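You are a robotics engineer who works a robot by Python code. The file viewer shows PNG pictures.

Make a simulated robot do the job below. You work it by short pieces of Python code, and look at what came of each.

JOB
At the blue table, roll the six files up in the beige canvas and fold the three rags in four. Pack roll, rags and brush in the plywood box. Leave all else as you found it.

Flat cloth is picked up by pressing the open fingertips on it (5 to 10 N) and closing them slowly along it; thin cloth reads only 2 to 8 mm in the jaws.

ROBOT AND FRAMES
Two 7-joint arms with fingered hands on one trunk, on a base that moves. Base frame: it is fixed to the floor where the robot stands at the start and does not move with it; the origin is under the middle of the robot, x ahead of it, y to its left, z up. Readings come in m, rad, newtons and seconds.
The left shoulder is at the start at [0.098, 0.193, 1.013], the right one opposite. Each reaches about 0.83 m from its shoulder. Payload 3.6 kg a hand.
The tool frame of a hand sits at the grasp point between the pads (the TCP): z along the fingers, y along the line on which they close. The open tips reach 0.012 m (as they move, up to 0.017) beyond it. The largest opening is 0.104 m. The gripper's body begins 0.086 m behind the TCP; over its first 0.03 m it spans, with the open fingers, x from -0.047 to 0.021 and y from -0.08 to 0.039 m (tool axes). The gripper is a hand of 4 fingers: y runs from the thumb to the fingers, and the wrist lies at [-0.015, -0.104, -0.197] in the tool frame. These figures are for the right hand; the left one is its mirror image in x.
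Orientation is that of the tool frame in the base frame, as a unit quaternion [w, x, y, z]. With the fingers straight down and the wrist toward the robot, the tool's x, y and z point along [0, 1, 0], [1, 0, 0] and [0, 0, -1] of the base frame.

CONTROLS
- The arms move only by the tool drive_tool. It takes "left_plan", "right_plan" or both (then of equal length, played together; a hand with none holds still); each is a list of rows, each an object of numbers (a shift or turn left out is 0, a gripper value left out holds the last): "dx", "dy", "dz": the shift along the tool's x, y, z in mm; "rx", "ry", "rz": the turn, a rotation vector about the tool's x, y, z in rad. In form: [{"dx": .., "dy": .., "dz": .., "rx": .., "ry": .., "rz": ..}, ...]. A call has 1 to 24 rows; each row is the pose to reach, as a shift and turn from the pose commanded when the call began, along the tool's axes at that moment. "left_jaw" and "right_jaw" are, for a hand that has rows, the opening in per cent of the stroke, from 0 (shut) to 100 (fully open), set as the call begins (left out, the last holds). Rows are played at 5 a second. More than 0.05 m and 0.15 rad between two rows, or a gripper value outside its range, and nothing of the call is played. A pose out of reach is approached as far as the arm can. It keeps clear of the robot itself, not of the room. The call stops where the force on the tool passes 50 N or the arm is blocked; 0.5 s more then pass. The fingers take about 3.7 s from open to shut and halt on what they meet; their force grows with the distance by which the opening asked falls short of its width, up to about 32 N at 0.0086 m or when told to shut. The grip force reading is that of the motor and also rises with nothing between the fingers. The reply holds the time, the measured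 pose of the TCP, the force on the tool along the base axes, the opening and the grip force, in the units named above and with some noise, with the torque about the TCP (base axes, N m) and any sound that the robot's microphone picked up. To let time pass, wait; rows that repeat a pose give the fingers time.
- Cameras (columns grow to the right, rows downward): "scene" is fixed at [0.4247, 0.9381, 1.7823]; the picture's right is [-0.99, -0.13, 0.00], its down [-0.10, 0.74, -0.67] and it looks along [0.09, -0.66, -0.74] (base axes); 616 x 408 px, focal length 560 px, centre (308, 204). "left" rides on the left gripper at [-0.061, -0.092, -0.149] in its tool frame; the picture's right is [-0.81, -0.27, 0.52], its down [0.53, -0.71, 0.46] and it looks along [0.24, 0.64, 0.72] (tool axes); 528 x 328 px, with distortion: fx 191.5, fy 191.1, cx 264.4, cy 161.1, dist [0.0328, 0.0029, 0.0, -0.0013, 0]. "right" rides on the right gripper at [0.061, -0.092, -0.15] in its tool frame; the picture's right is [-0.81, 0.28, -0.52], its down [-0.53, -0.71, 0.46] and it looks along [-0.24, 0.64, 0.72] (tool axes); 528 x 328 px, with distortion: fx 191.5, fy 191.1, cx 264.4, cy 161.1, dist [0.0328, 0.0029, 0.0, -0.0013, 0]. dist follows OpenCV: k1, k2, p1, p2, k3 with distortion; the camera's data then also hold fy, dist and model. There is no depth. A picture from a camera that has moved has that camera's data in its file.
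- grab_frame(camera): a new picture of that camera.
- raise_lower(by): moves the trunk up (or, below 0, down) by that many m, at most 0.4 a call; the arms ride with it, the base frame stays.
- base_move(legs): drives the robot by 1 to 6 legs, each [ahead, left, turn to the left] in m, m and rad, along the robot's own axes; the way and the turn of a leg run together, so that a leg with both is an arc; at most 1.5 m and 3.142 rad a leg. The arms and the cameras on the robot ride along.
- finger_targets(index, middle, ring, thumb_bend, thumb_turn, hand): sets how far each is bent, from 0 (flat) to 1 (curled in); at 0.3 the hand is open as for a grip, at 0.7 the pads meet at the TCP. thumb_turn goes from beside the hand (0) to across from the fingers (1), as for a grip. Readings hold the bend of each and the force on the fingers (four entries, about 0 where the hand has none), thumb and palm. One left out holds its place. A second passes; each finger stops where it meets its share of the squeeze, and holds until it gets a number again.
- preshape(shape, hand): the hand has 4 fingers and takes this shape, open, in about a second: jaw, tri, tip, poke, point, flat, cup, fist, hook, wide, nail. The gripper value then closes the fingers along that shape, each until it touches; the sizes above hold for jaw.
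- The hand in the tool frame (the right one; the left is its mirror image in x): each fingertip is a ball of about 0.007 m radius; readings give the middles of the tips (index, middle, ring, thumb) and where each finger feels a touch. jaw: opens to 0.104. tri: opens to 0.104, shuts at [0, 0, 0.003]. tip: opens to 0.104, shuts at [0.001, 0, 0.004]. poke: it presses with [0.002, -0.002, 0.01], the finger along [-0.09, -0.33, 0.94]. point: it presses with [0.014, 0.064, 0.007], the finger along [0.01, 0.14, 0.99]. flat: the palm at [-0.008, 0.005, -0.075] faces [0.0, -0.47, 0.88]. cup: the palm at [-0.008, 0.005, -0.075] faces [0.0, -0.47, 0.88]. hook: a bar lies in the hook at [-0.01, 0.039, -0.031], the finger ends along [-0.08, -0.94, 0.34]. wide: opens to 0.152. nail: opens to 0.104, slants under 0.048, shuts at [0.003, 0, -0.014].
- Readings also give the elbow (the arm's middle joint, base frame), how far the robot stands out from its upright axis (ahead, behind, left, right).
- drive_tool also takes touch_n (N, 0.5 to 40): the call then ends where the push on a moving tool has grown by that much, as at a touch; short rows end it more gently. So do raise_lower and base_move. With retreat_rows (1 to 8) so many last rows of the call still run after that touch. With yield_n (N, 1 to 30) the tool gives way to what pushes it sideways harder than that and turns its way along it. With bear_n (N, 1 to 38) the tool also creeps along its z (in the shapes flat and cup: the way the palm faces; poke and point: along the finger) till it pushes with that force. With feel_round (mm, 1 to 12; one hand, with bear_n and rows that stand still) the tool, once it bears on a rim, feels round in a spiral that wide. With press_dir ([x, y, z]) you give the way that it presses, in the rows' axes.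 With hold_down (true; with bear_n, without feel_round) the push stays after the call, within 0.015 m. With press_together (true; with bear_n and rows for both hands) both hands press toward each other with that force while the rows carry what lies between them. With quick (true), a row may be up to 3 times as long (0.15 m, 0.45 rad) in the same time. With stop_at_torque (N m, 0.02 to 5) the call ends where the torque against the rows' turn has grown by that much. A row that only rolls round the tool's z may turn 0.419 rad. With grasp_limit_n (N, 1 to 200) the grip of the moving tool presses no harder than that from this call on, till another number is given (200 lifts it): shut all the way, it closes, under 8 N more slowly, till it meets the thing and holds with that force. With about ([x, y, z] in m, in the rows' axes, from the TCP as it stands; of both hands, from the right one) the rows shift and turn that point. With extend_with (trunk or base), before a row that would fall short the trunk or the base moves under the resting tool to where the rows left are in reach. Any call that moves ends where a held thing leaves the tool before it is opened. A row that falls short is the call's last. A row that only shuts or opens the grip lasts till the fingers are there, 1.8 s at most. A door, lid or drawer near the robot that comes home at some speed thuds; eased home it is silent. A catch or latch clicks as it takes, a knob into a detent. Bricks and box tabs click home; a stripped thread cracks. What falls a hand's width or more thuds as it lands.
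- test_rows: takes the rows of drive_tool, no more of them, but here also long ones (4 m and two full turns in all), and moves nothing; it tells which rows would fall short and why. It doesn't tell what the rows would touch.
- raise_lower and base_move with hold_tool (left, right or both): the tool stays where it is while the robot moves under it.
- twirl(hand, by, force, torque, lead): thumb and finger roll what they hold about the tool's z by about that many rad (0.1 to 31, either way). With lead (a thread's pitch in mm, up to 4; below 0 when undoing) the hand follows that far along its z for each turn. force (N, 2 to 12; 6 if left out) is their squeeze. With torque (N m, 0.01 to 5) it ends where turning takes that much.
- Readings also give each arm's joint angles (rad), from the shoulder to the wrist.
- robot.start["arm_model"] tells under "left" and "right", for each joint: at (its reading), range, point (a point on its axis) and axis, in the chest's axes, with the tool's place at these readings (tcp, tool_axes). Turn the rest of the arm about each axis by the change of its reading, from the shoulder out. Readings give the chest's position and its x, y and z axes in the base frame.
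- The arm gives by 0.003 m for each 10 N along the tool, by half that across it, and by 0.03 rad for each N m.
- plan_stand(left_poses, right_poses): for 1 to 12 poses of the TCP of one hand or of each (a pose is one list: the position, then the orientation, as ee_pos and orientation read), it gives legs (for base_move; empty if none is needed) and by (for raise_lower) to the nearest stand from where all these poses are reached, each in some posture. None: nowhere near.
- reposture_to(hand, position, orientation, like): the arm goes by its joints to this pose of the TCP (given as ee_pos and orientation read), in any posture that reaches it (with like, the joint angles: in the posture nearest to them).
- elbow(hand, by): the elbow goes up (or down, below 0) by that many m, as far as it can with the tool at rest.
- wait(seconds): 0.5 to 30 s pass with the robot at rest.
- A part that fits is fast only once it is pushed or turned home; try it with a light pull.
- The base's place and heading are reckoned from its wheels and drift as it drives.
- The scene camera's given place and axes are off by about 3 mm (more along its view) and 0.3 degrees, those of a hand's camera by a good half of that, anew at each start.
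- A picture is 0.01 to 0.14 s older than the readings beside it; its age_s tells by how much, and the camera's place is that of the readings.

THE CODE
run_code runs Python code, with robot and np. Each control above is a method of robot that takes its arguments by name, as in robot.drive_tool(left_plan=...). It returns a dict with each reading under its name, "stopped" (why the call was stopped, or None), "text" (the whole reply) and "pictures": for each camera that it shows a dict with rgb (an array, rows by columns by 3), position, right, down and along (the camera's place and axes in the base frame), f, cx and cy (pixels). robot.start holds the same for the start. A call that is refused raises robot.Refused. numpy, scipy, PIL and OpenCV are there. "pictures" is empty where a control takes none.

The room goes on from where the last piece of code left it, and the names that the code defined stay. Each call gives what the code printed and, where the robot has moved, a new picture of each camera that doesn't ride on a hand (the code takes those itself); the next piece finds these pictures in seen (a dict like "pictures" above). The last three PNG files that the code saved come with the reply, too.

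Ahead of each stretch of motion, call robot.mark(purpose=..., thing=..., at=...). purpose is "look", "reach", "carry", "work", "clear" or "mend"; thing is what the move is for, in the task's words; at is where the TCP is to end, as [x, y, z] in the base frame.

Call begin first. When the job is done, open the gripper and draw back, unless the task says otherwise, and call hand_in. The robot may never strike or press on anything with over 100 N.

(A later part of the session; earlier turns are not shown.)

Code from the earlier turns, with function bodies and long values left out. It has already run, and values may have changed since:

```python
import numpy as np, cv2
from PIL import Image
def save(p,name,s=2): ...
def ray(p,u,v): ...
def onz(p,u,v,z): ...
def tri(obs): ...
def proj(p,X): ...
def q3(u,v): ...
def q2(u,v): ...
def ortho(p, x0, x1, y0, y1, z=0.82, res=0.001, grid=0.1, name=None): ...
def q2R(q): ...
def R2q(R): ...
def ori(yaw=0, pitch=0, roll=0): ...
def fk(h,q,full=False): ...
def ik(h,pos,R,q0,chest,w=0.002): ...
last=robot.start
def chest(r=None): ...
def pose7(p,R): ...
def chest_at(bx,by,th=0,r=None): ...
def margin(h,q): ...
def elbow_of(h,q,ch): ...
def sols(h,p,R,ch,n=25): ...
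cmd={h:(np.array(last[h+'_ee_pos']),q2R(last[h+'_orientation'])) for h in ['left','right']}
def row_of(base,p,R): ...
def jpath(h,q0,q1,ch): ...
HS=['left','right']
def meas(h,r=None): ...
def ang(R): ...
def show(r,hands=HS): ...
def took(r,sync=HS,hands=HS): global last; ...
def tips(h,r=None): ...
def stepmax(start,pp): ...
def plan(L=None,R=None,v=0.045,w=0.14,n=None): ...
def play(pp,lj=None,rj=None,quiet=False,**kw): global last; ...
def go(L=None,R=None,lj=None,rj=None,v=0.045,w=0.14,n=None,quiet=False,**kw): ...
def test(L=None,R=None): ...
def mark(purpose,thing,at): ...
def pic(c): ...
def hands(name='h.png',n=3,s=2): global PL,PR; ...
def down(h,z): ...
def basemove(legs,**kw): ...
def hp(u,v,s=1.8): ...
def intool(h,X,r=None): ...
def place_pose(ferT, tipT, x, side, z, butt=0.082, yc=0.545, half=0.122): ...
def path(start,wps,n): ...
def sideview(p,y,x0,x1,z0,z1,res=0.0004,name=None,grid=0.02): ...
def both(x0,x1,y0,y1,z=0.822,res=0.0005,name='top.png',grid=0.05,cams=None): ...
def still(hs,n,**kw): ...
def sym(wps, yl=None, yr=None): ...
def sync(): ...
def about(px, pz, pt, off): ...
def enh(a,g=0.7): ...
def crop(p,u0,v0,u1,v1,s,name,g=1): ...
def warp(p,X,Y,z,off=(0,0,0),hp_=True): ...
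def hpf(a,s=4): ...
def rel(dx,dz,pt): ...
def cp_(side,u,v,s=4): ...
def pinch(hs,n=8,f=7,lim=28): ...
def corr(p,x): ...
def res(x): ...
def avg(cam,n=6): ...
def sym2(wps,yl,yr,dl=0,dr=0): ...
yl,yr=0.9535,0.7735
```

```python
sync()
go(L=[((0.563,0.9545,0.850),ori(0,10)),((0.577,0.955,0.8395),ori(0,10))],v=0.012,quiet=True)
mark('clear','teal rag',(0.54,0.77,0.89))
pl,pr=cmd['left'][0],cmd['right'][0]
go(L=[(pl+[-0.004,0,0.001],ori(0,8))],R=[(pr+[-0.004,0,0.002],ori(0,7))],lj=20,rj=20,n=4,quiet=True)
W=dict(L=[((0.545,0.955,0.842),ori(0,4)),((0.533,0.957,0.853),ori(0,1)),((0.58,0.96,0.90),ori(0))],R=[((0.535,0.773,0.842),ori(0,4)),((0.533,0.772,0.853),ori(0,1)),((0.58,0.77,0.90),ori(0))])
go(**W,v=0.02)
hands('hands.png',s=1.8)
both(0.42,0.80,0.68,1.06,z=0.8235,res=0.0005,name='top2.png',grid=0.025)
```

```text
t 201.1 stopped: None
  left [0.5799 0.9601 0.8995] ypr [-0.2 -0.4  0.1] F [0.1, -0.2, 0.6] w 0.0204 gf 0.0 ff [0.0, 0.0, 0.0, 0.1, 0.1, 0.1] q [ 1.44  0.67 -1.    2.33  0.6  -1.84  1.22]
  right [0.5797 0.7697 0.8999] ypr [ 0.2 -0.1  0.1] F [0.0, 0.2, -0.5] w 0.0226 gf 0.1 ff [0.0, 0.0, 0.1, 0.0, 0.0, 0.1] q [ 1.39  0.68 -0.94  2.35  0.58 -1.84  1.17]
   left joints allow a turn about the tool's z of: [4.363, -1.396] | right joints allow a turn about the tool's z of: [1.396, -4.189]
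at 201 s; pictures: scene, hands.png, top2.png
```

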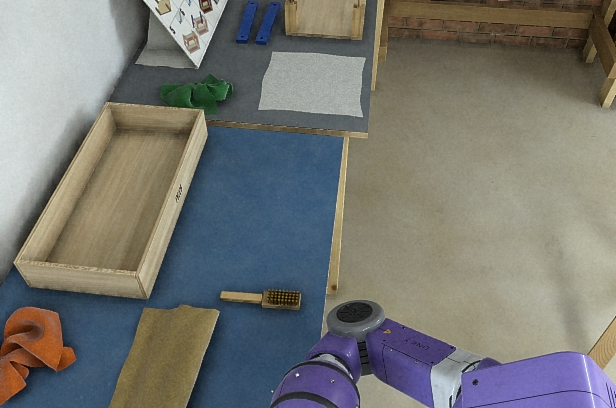

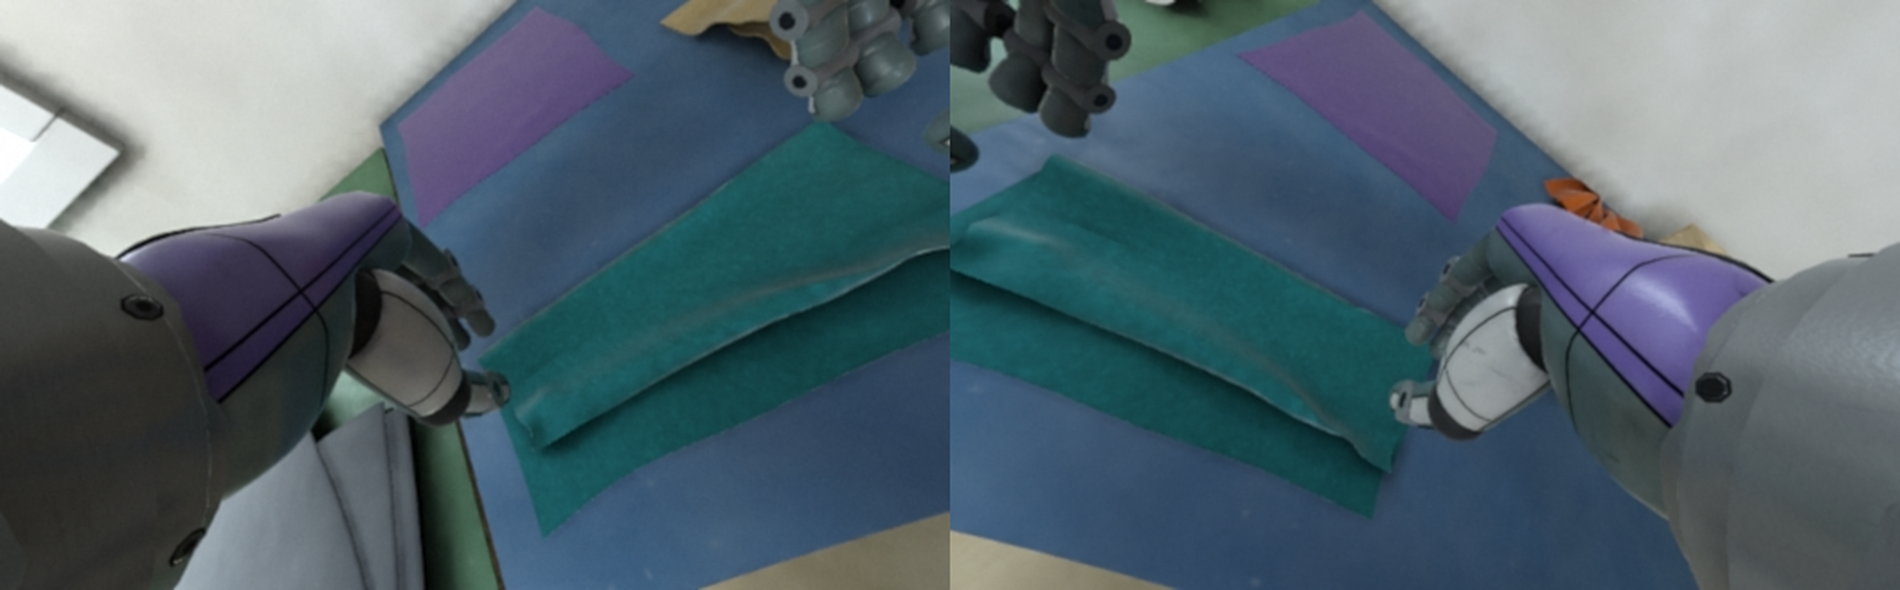

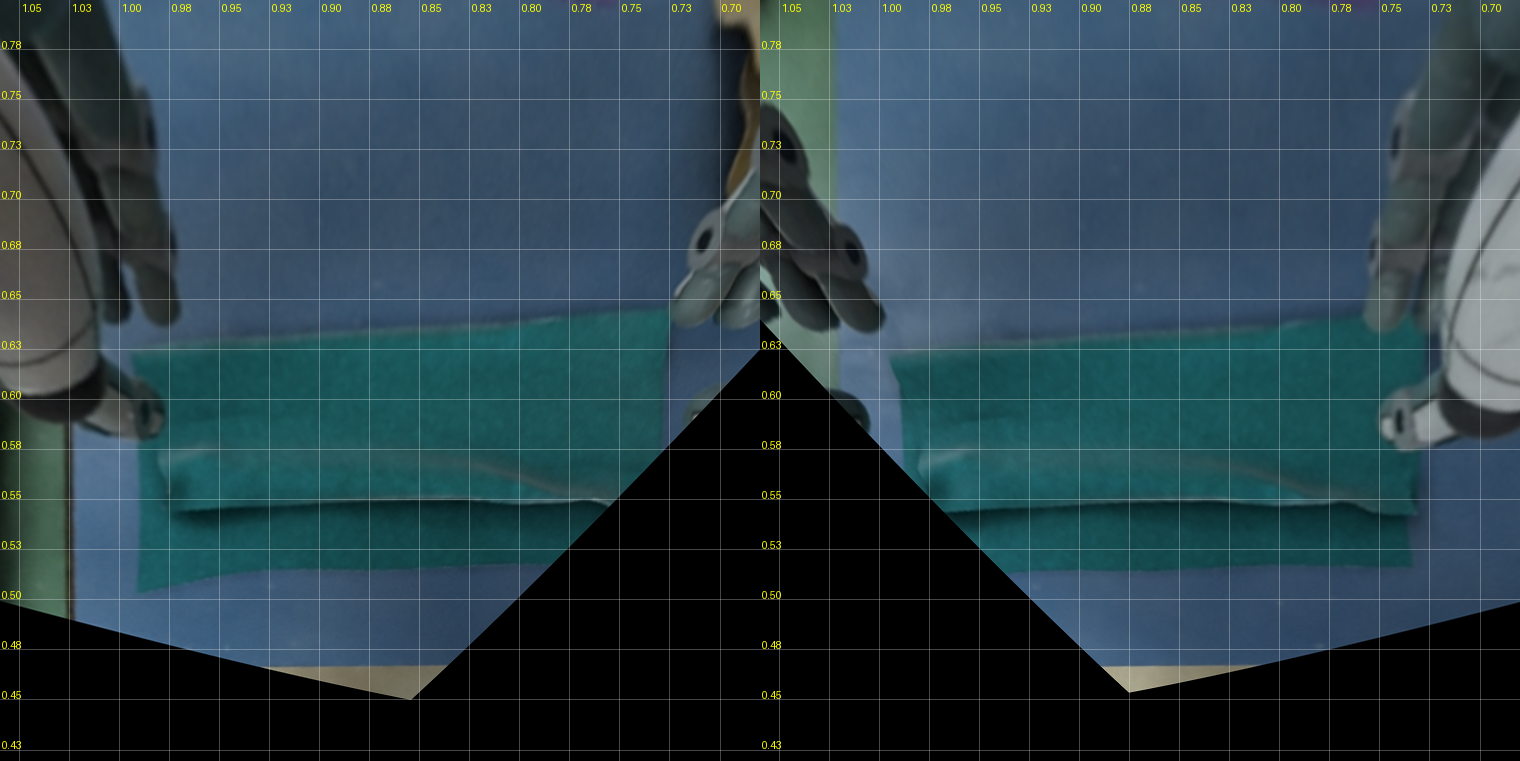

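```python
PL,PR=avg('left',12),avg('right',12)
def stretch(im,ch=None):
    a=np.array(im).astype(float);g=a[...,1];lo,hi=np.percentile(g,1),np.percentile(g,97)
    return ((a-lo*0.8)/(hi-lo*0.8)*230).clip(0,255).astype(np.uint8)
a=[stretch(ortho(p,0.49,0.66,0.71,1.01,z=0.826,res=0.0002,grid=0.02)) for p in (PL,PR)]
Image.fromarray(a[0]).save('cl.png');Image.fromarray(a[1]).save('cr.png')
```

```text
at 201 s; pictures: cl.png, cr.png
```

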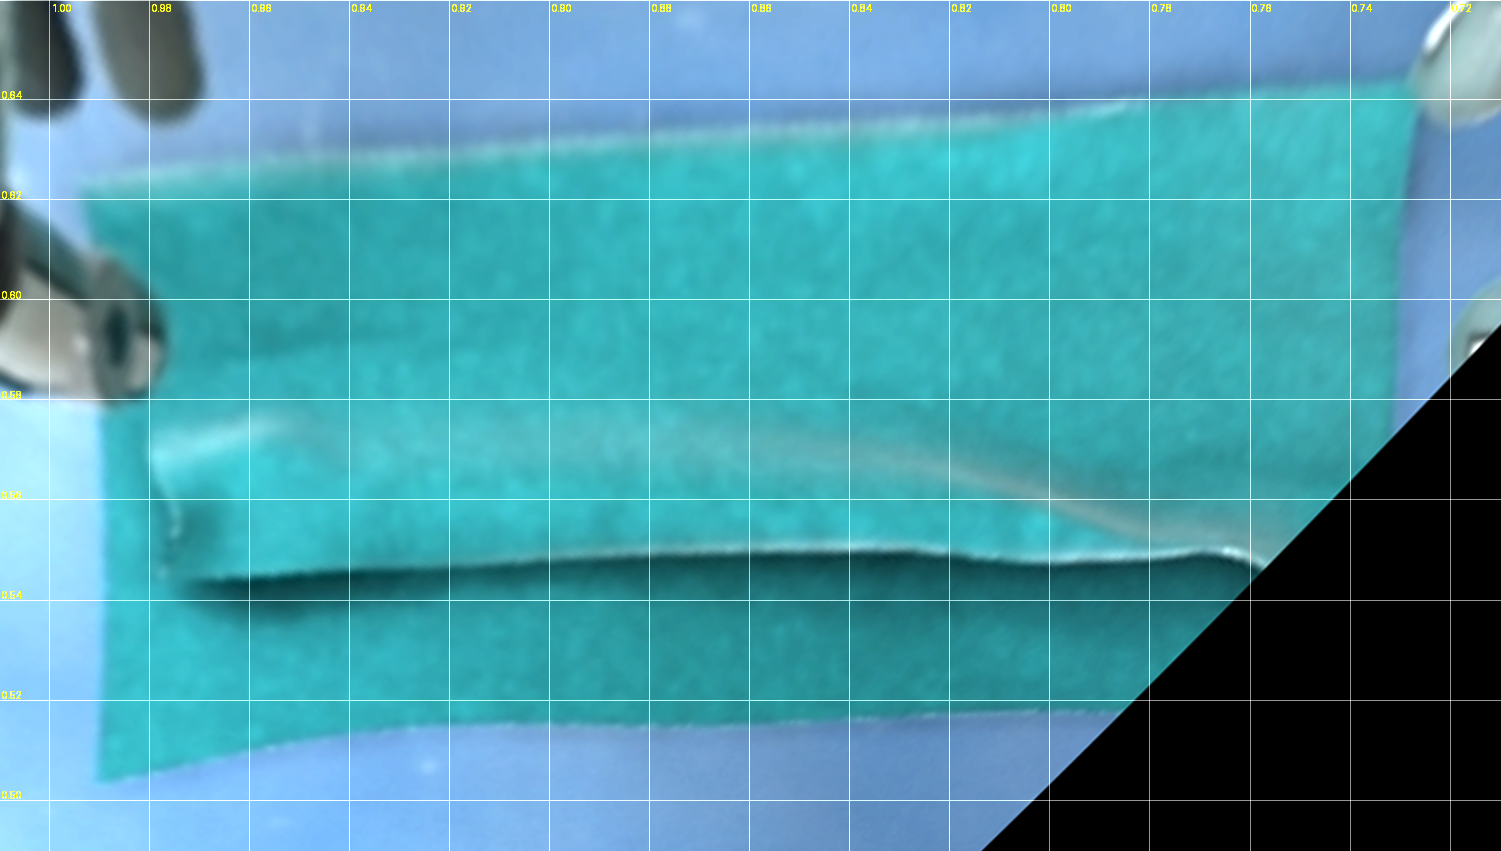

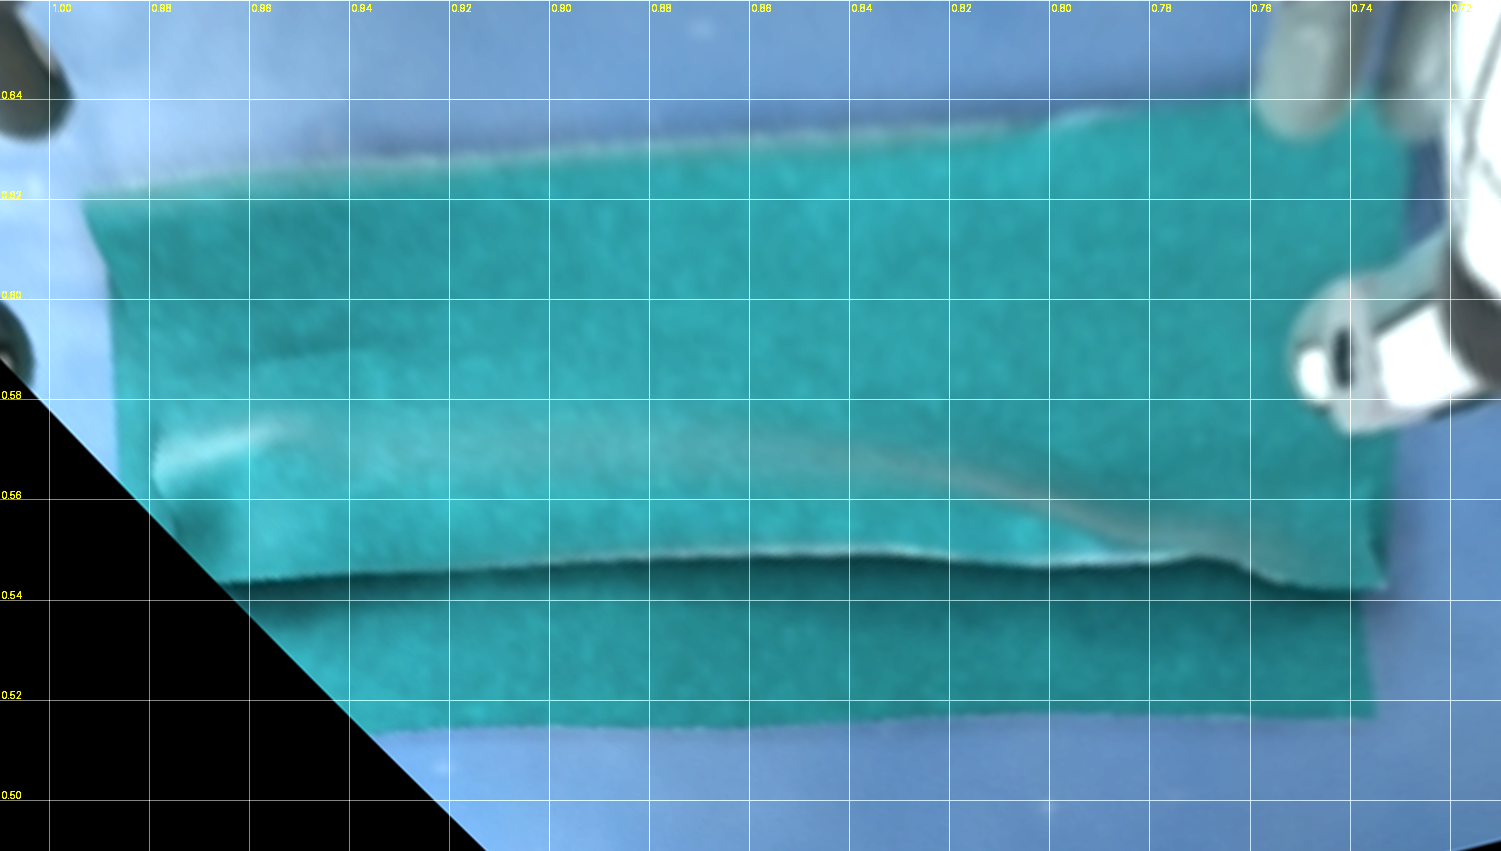

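```python
sync()
mark('mend','teal rag',(0.56,0.78,0.836))
R_=ori(0,5)
gl=np.array([0.580+0.038,0.945,0.8385]);gr=np.array([0.559+0.038,0.772,0.8385])
go(L=[(gl+[0,0,0.025],R_),(gl,R_)],R=[(gr+[0,0,0.025],R_),(gr,R_)],lj=60,rj=60,n=7,quiet=True)
r=still(HS,3,bear_n=2.5)
pl,pr=cmd['left'][0],cmd['right'][0]
go(L=[(pl+[-0.04,0,0],R_)],R=[(pr+[-0.025,0,0],R_)],n=6,bear_n=2.5)
hands('hands.png',s=1.8)
def tops(x0,x1,y0,y1,z=0.825,res=0.0004,name='top2.png',grid=0.02,cams=None):
    Image.fromarray(np.hstack([stretch(ortho(p,x0,x1,y0,y1,z=z,res=res,grid=grid)) for p in (cams or (PL,PR))])).save(name)
tops(0.44,0.68,0.69,1.03)
```

```text
t 203.8 stopped: None
  left [0.6184 0.9449 0.8369] ypr [-0.1  4.9 -0.1] F [0.1, 0.2, 1.1] w 0.0625 gf 0.0 ff [0.0, 0.1, 0.0, 0.0, 0.0, 0.0] q [ 1.35  0.64 -1.13  2.17  0.34 -1.61  1.22]
  right [0.597  0.7716 0.8359] ypr [-0.   4.8  0.1] F [-0.2, 0.3, 1.7] w 0.0607 gf 0.2 ff [0.0, 0.0, 0.0, 0.1, 0.1, 0.0] q [ 1.24  0.71 -1.04  2.27  0.32 -1.62  1.17]
   left joints allow a turn about the tool's z of: [4.189, -0.524] | right joints allow a turn about the tool's z of: [0.524, -4.363]
t 205.7 stopped: None
  left [0.5785 0.9452 0.8365] ypr [ 0.4  5.3 -0.1] F [1.4, 0.4, 6.1] w 0.0622 gf 0.1 ff [0.0, 0.0, 0.0, 0.1, 0.0, 0.1] q [ 1.3   0.66 -1.15  2.31  0.28 -1.7   1.27]
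  right [0.5728 0.7715 0.8356] ypr [-0.1  4.9  0.1] F [0.8, 0.4, 3.2] w 0.0611 gf 0.0 ff [0.0, 0.1, 0.0, 0.0, 0.0, 0.0] q [ 1.21  0.72 -1.05  2.35  0.28 -1.67  1.2 ]
   left joints allow a turn about the tool's z of: [4.538, -0.349] | right joints allow a turn about the tool's z of: [0.349, -4.538]
at 206 s; pictures: scene, hands.png, top2.png
```

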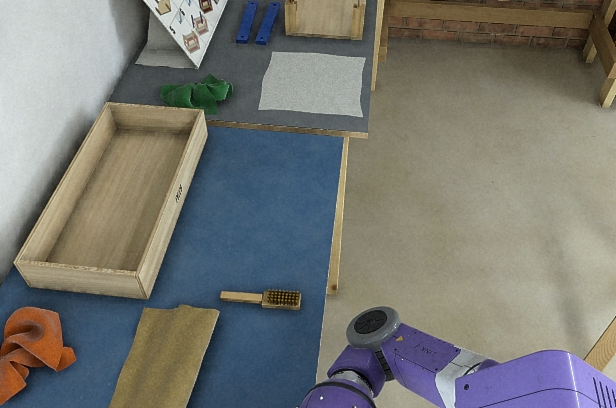

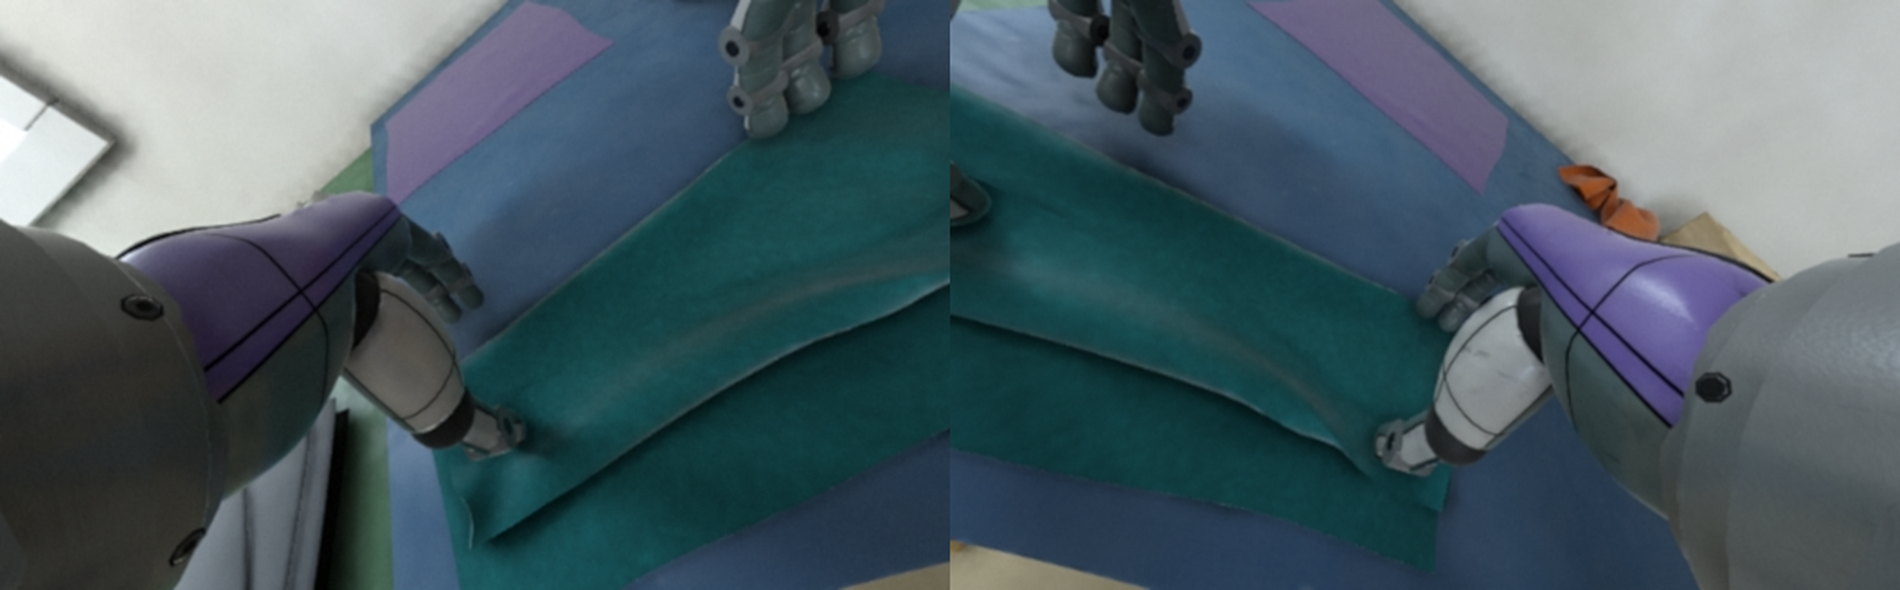

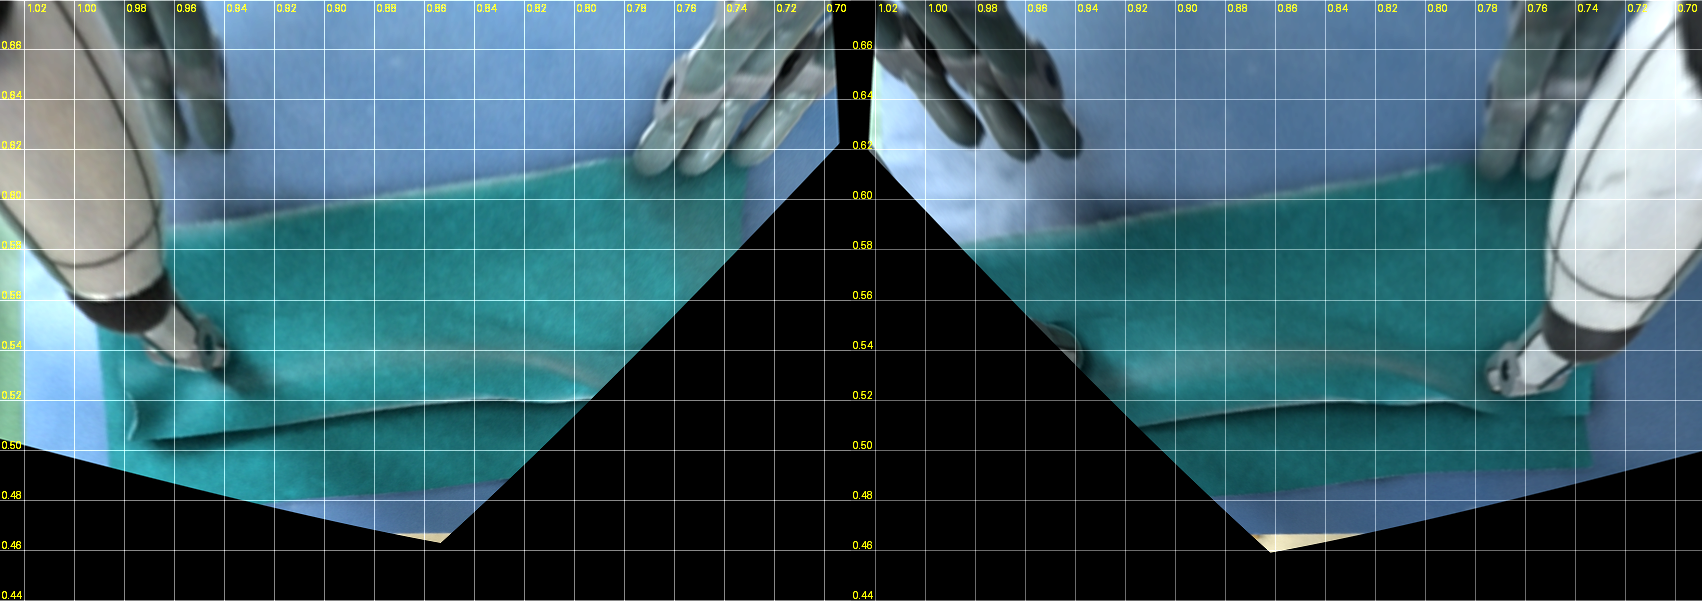

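```python
sync()
pl,pr=cmd['left'][0],cmd['right'][0]
gl=np.array([0.544,0.952,0.846]);gr=np.array([0.565,0.772,0.846])
go(L=[(pl+[-0.005,0,0.02],ori(0,3)),(gl+[0,0,0.012],ori(0))],R=[(pr+[0,0,0.02],ori(0,3)),(gr+[0,0,0.012],ori(0))],lj=44,rj=66,n=5)
PL,PR=avg('left',10),avg('right',10)
def cropS(p,u0,v0,u1,v1,s,name):
    Image.fromarray(stretch(p['rgb'][v0:v1,u0:u1])).resize((int((u1-u0)*s),int((v1-v0)*s)),Image.LANCZOS).save(name)
cropS(PL,200,60,528,328,4,'cl.png');cropS(PR,0,60,328,328,4,'cr.png')
```

```text
t 207.1 stopped: None
  left [0.5439 0.9515 0.856 ] ypr [-0.3 -0.   0.2] F [0.2, -0.2, 0.5] w 0.0459 gf 0.1 ff [0.0, 0.0, 0.1, 0.0, 0.0, 0.0] q [ 1.31  0.67 -1.09  2.42  0.43 -1.83  1.27]
  right [0.5645 0.7719 0.857 ] ypr [0.  0.5 0. ] F [0.4, 0.4, -0.5] w 0.0714 gf 0.1 ff [0.0, 0.0, 0.1, 0.1, 0.0, 0.0] q [ 1.26  0.7  -0.99  2.37  0.44 -1.78  1.18]
   left joints allow a turn about the tool's z of: [4.538, -0.175] | right joints allow a turn about the tool's z of: [0.349, -4.363]
at 207 s; pictures: scene, cl.png, cr.png
```

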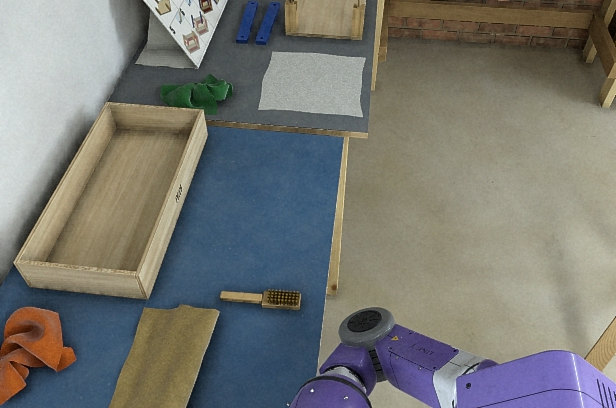

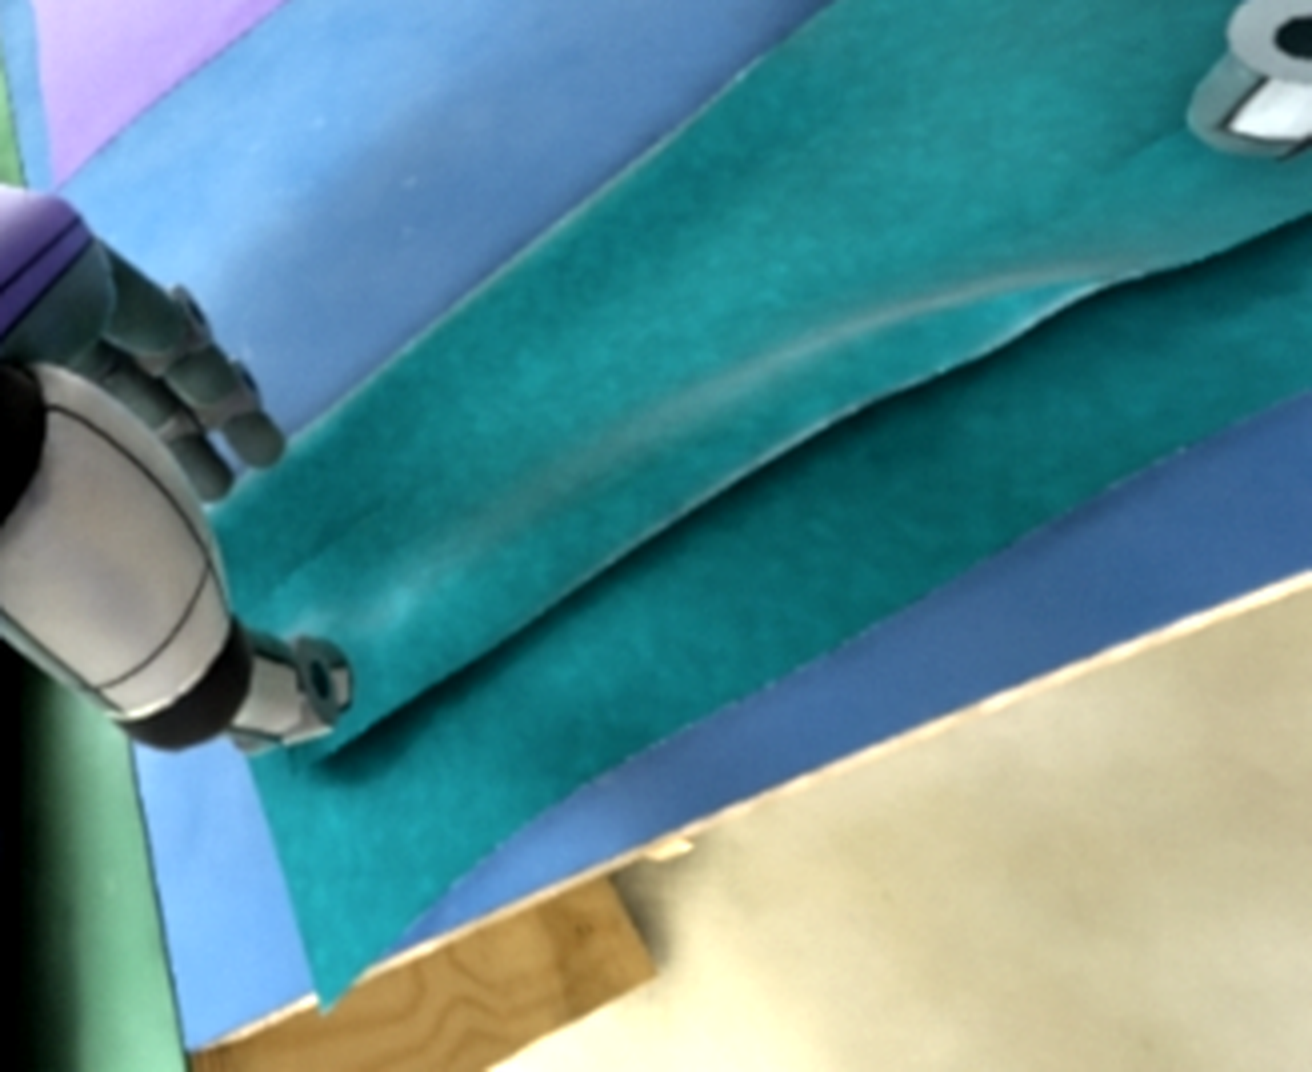

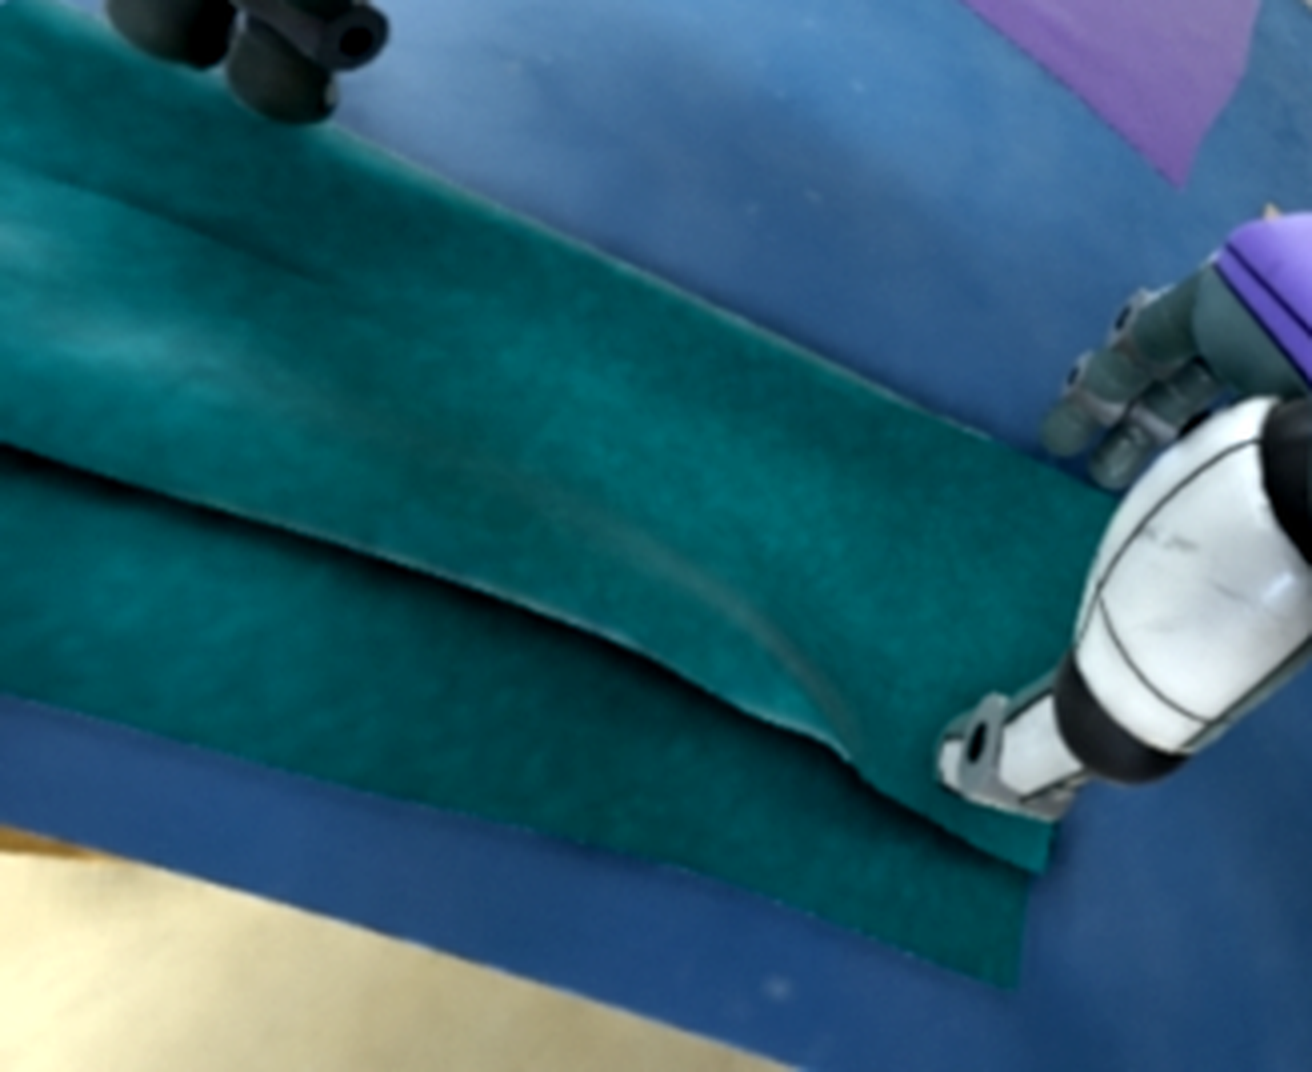

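```python
sync()
gl=np.array([0.5565,0.948,0.8365]);gr=np.array([0.5525,0.772,0.8355])
go(L=[(gl+[0,0,0.008],ori(0)),(gl,ori(0))],R=[(gr+[0,0,0.008],ori(0)),(gr,ori(0))],lj=18,rj=30,n=6,quiet=True)
r=still(HS,3,bear_n=5)
pl,pr=cmd['left'][0],cmd['right'][0]
go(L=[(pl+[0.04,0,0],ori(0))],R=[(pr+[0.025,0,0],ori(0))],lj=100,rj=80,n=13,bear_n=5,grasp_limit_n=32)
for h in HS: print(tips(h))
hands('hands.png',s=1.8);tops(0.44,0.68,0.69,1.03)
```

```text
t 209.7 stopped: None
  left [0.5564 0.9482 0.8333] ypr [ 0.2  0.1 -0.2] F [0.4, 0.0, 3.0] w 0.0174 gf 0.1 ff [0.0, 0.0, 0.0, 0.0, 0.1, 0.0] q [ 1.29  0.67 -1.13  2.34  0.38 -1.75  1.28]
  right [0.5524 0.7726 0.8325] ypr [-0.2 -0.2 -0. ] F [-0.1, 0.4, 5.9] w 0.0318 gf 0.0 ff [0.1, 0.0, 0.0, 0.1, 0.0, 0.1] q [ 1.2   0.71 -1.02  2.37  0.37 -1.74  1.2 ]
   left joints allow a turn about the tool's z of: [4.363, -0.349] | right joints allow a turn about the tool's z of: [0.349, -4.363]
t 212.8 stopped: None
  left [0.5965 0.9482 0.831 ] ypr [0.2 0.1 0.2] F [-1.3, 0.0, 3.9] w 0.1029 gf 0.1 ff [0.1, 2.5, 0.0, 0.0, 0.1, 0.0] q [ 1.33  0.64 -1.1   2.2   0.41 -1.67  1.2 ]
  right [0.5768 0.7724 0.8316] ypr [-0.2  0.  -0.2] F [-2.4, 0.3, 5.7] w 0.0847 gf 0.1 ff [0.0, 3.8, 0.0, 0.0, 0.1, 0.1] q [ 1.22  0.69 -1.    2.29  0.39 -1.69  1.16]
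   left joints allow a turn about the tool's z of: [4.189, -1.571] | right joints allow a turn about the tool's z of: [0.349, -4.189]
[[0.6502 0.9421 0.8273]
 [0.657  0.9598 0.8281]
 [0.6559 0.976  0.831 ]
 [0.5372 0.9474 0.8301]]
[[0.6256 0.7779 0.8277]
 [0.6257 0.7612 0.8272]
 [0.6252 0.7443 0.8306]
 [0.5268 0.7724 0.828 ]]
at 213 s; pictures: scene, hands.png, top2.png
```

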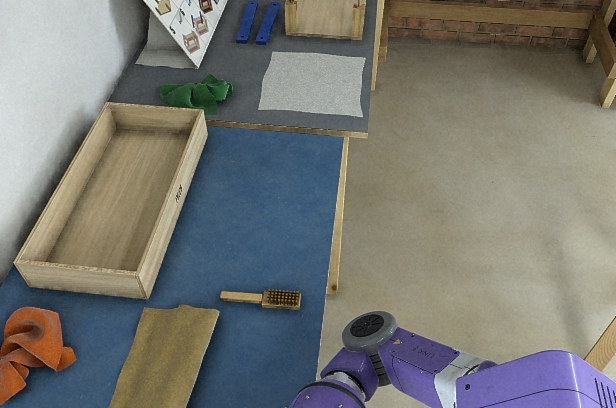

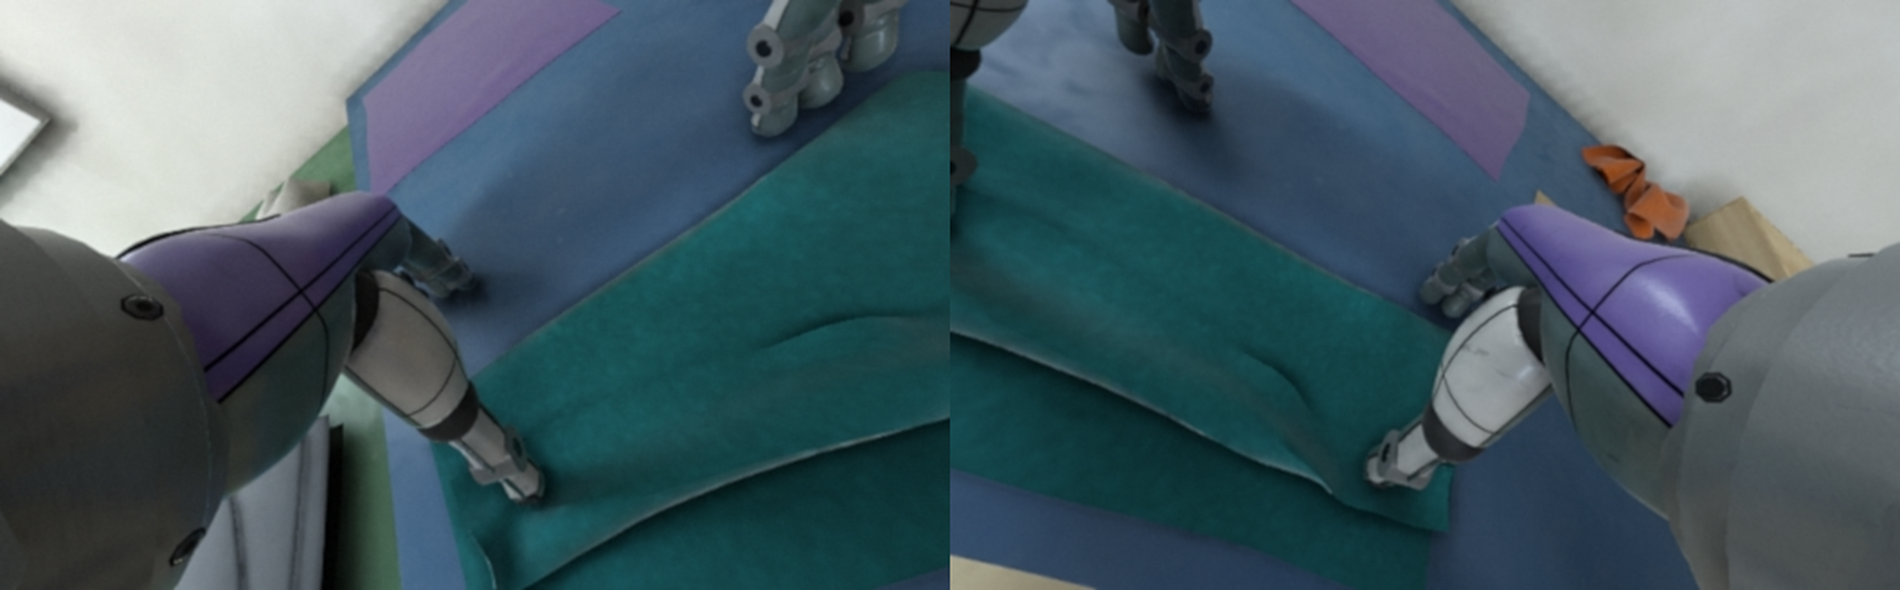

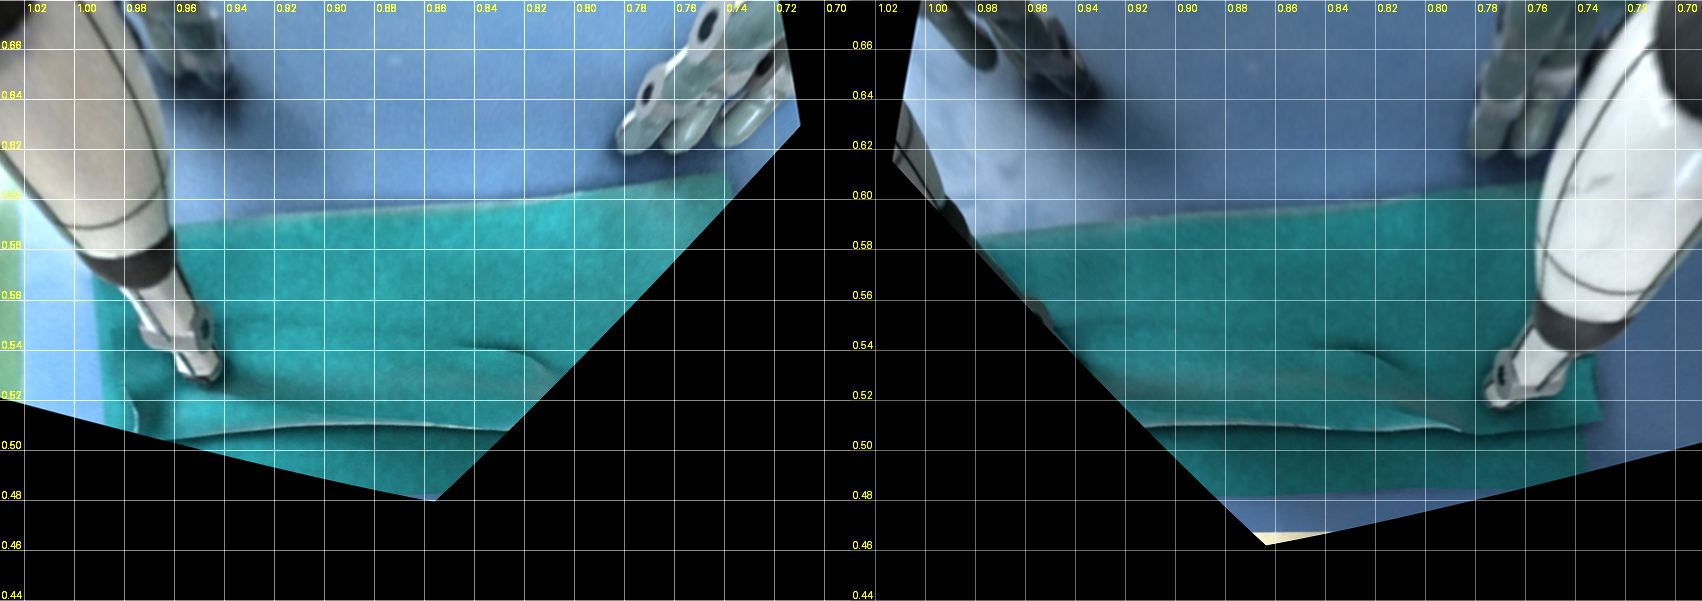

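```python
sync()
mark('mend','teal rag',(0.50,0.79,0.834))
pl,pr=cmd['left'][0],cmd['right'][0]
go(L=[(pl+[0,0,0.02],ori(0)),((0.585,0.955,0.872),ori(0))],R=[(pr+[0,0,0.02],ori(0)),((0.585,0.785,0.872),ori(0))],lj=16,rj=16,n=6,quiet=True)
basemove([[-0.085,0,0]]);print(last['robot x, y, heading'])
hands('hands.png',s=1.8,n=6);tops(0.44,0.68,0.69,1.03,z=0.822)
```

```text
t 215.9 stopped: None
  left [0.4994 0.9552 0.87  ] ypr [-0.3 -0.1 -0.2] F [0.1, -0.1, 0.6] w 0.0166 gf 0.0 ff [0.0, 0.0, 0.0, 0.1, 0.0, 0.0] q [ 1.37  0.66 -1.02  2.29  0.51 -1.77  1.2 ]
  right [0.5001 0.7847 0.8697] ypr [ 0.4 -0.2 -0.1] F [-0.2, 0.3, -0.4] w 0.0159 gf 0.0 ff [0.1, 0.0, 0.0, 0.0, 0.0, 0.0] q [ 1.31  0.62 -0.96  2.29  0.47 -1.8   1.13]
[0.0371, 0.8686, -0.002]
at 216 s; pictures: scene, hands.png, top2.png
```

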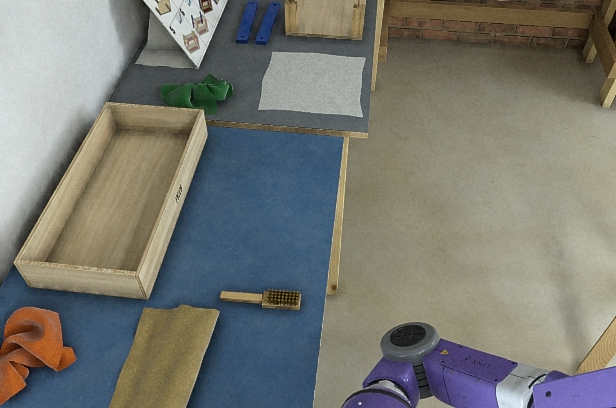

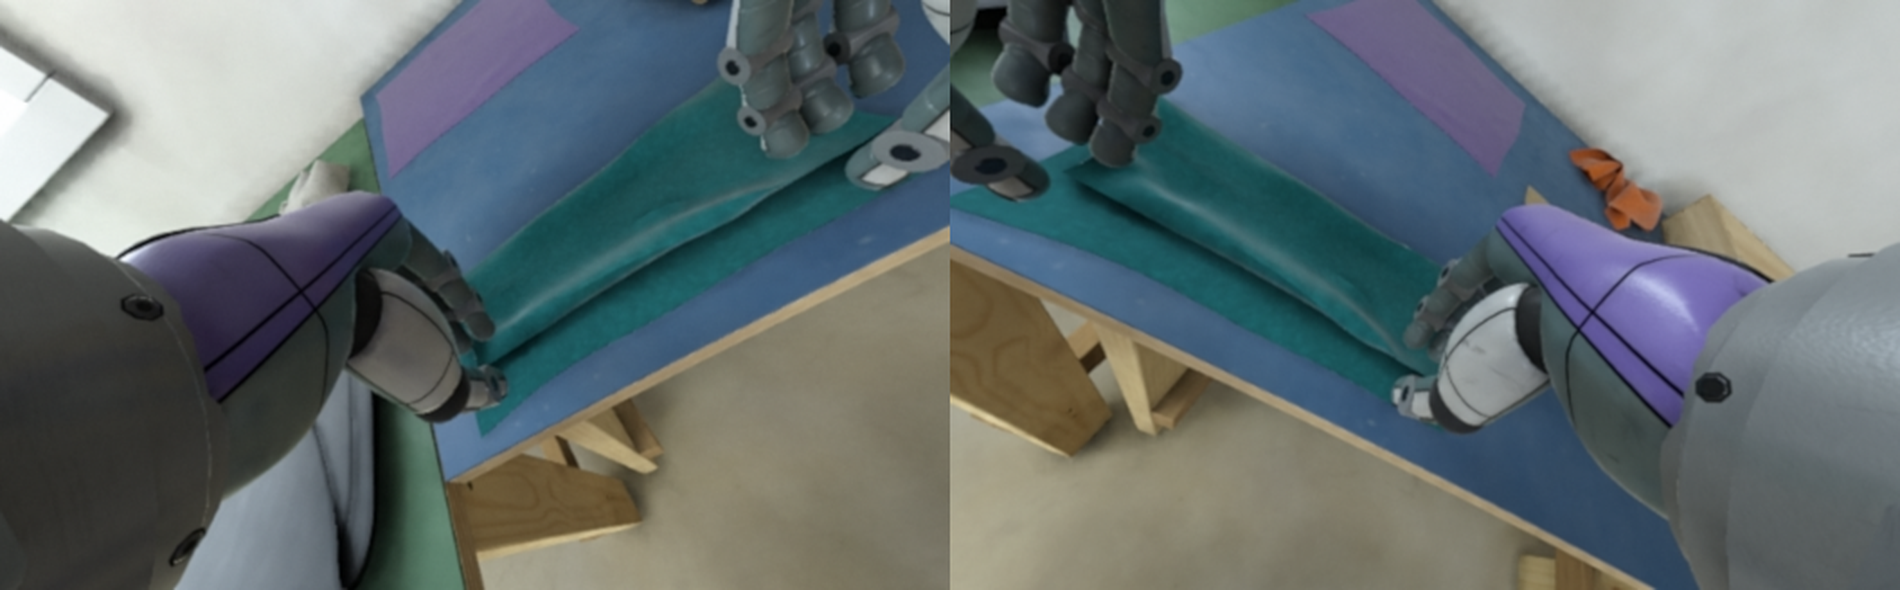

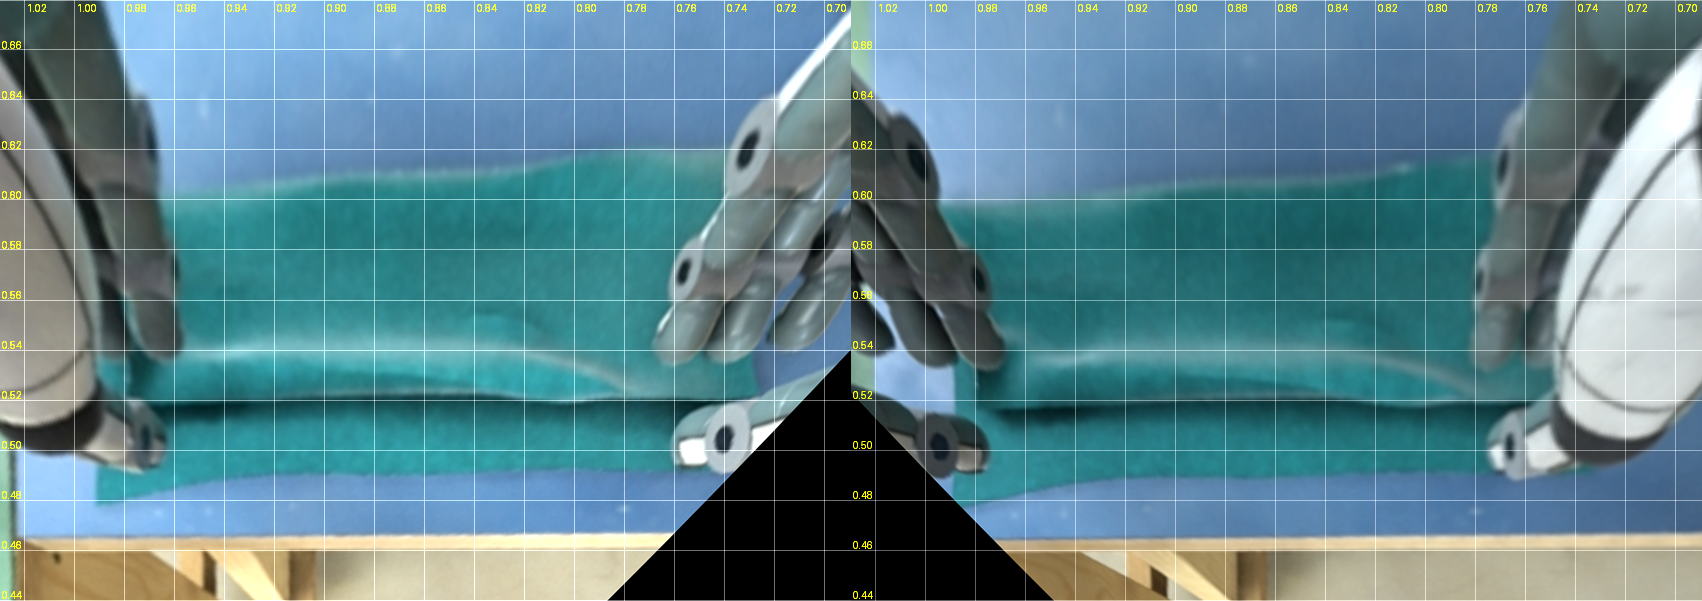

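```python
sync()
def pinch(hs,n=5,f=6,lim=14,pre=3):
    still(hs,pre,bear_n=f,quiet=True)
    kw={('lj' if h=='left' else 'rj'):0 for h in hs}
    for k in range(3):
        r=still(hs,n,bear_n=f,grasp_limit_n=lim,**kw)
        if not r['stopped']: break
    for h in hs: print(last[h+'_fingertips'])
    return r
gl=np.array([0.4995,0.957,0.8338]);gr=np.array([0.5035,0.772,0.8338])
go(L=[(gl+[-0.009,0,0.012],ori(0)),(gl+[-0.009,0,0.001],ori(0)),(gl,ori(0))],R=[(gr+[-0.009,0,0.012],ori(0)),(gr+[-0.009,0,0.001],ori(0)),(gr,ori(0))],v=0.008,quiet=True)
pinch(HS,n=4)
hands('hands.png',s=1.8)
```

```text
t 222.3 stopped: None
  left [0.4997 0.957  0.832 ] ypr [0.2 0.2 0.2] F [0.6, -0.5, 5.9] w 0.0 gf 14.1 ff [0.0, 0.0, 0.1, 0.0, 0.0, 0.1] q [ 1.29  0.67 -1.07  2.25  0.4  -1.69  1.2 ]
  right [0.5034 0.7725 0.8316] ypr [0.  0.2 0. ] F [-0.4, 1.2, 5.6] w 0.0 gf 13.7 ff [0.0, 0.1, 0.1, 0.0, 0.0, 0.0] q [ 1.22  0.67 -0.98  2.25  0.39 -1.68  1.12]
   left joints allow a turn about the tool's z of: [4.189, -1.571] | right joints allow a turn about the tool's z of: [0.524, -4.189]
[[-0.0094, 0.0021, 0.0047], [0.0107, -0.0012, 0.0041], [0.0277, 0.0002, -0.0001], [0.0002, 0.0001, 0.0025]]
[[0.0044, 0.0015, 0.0035], [-0.0107, 0.0001, 0.0041], [-0.0271, -0.001, 0.0014], [-0.0029, 0.0006, 0.0015]]
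at 222 s; pictures: scene, hands.png
```

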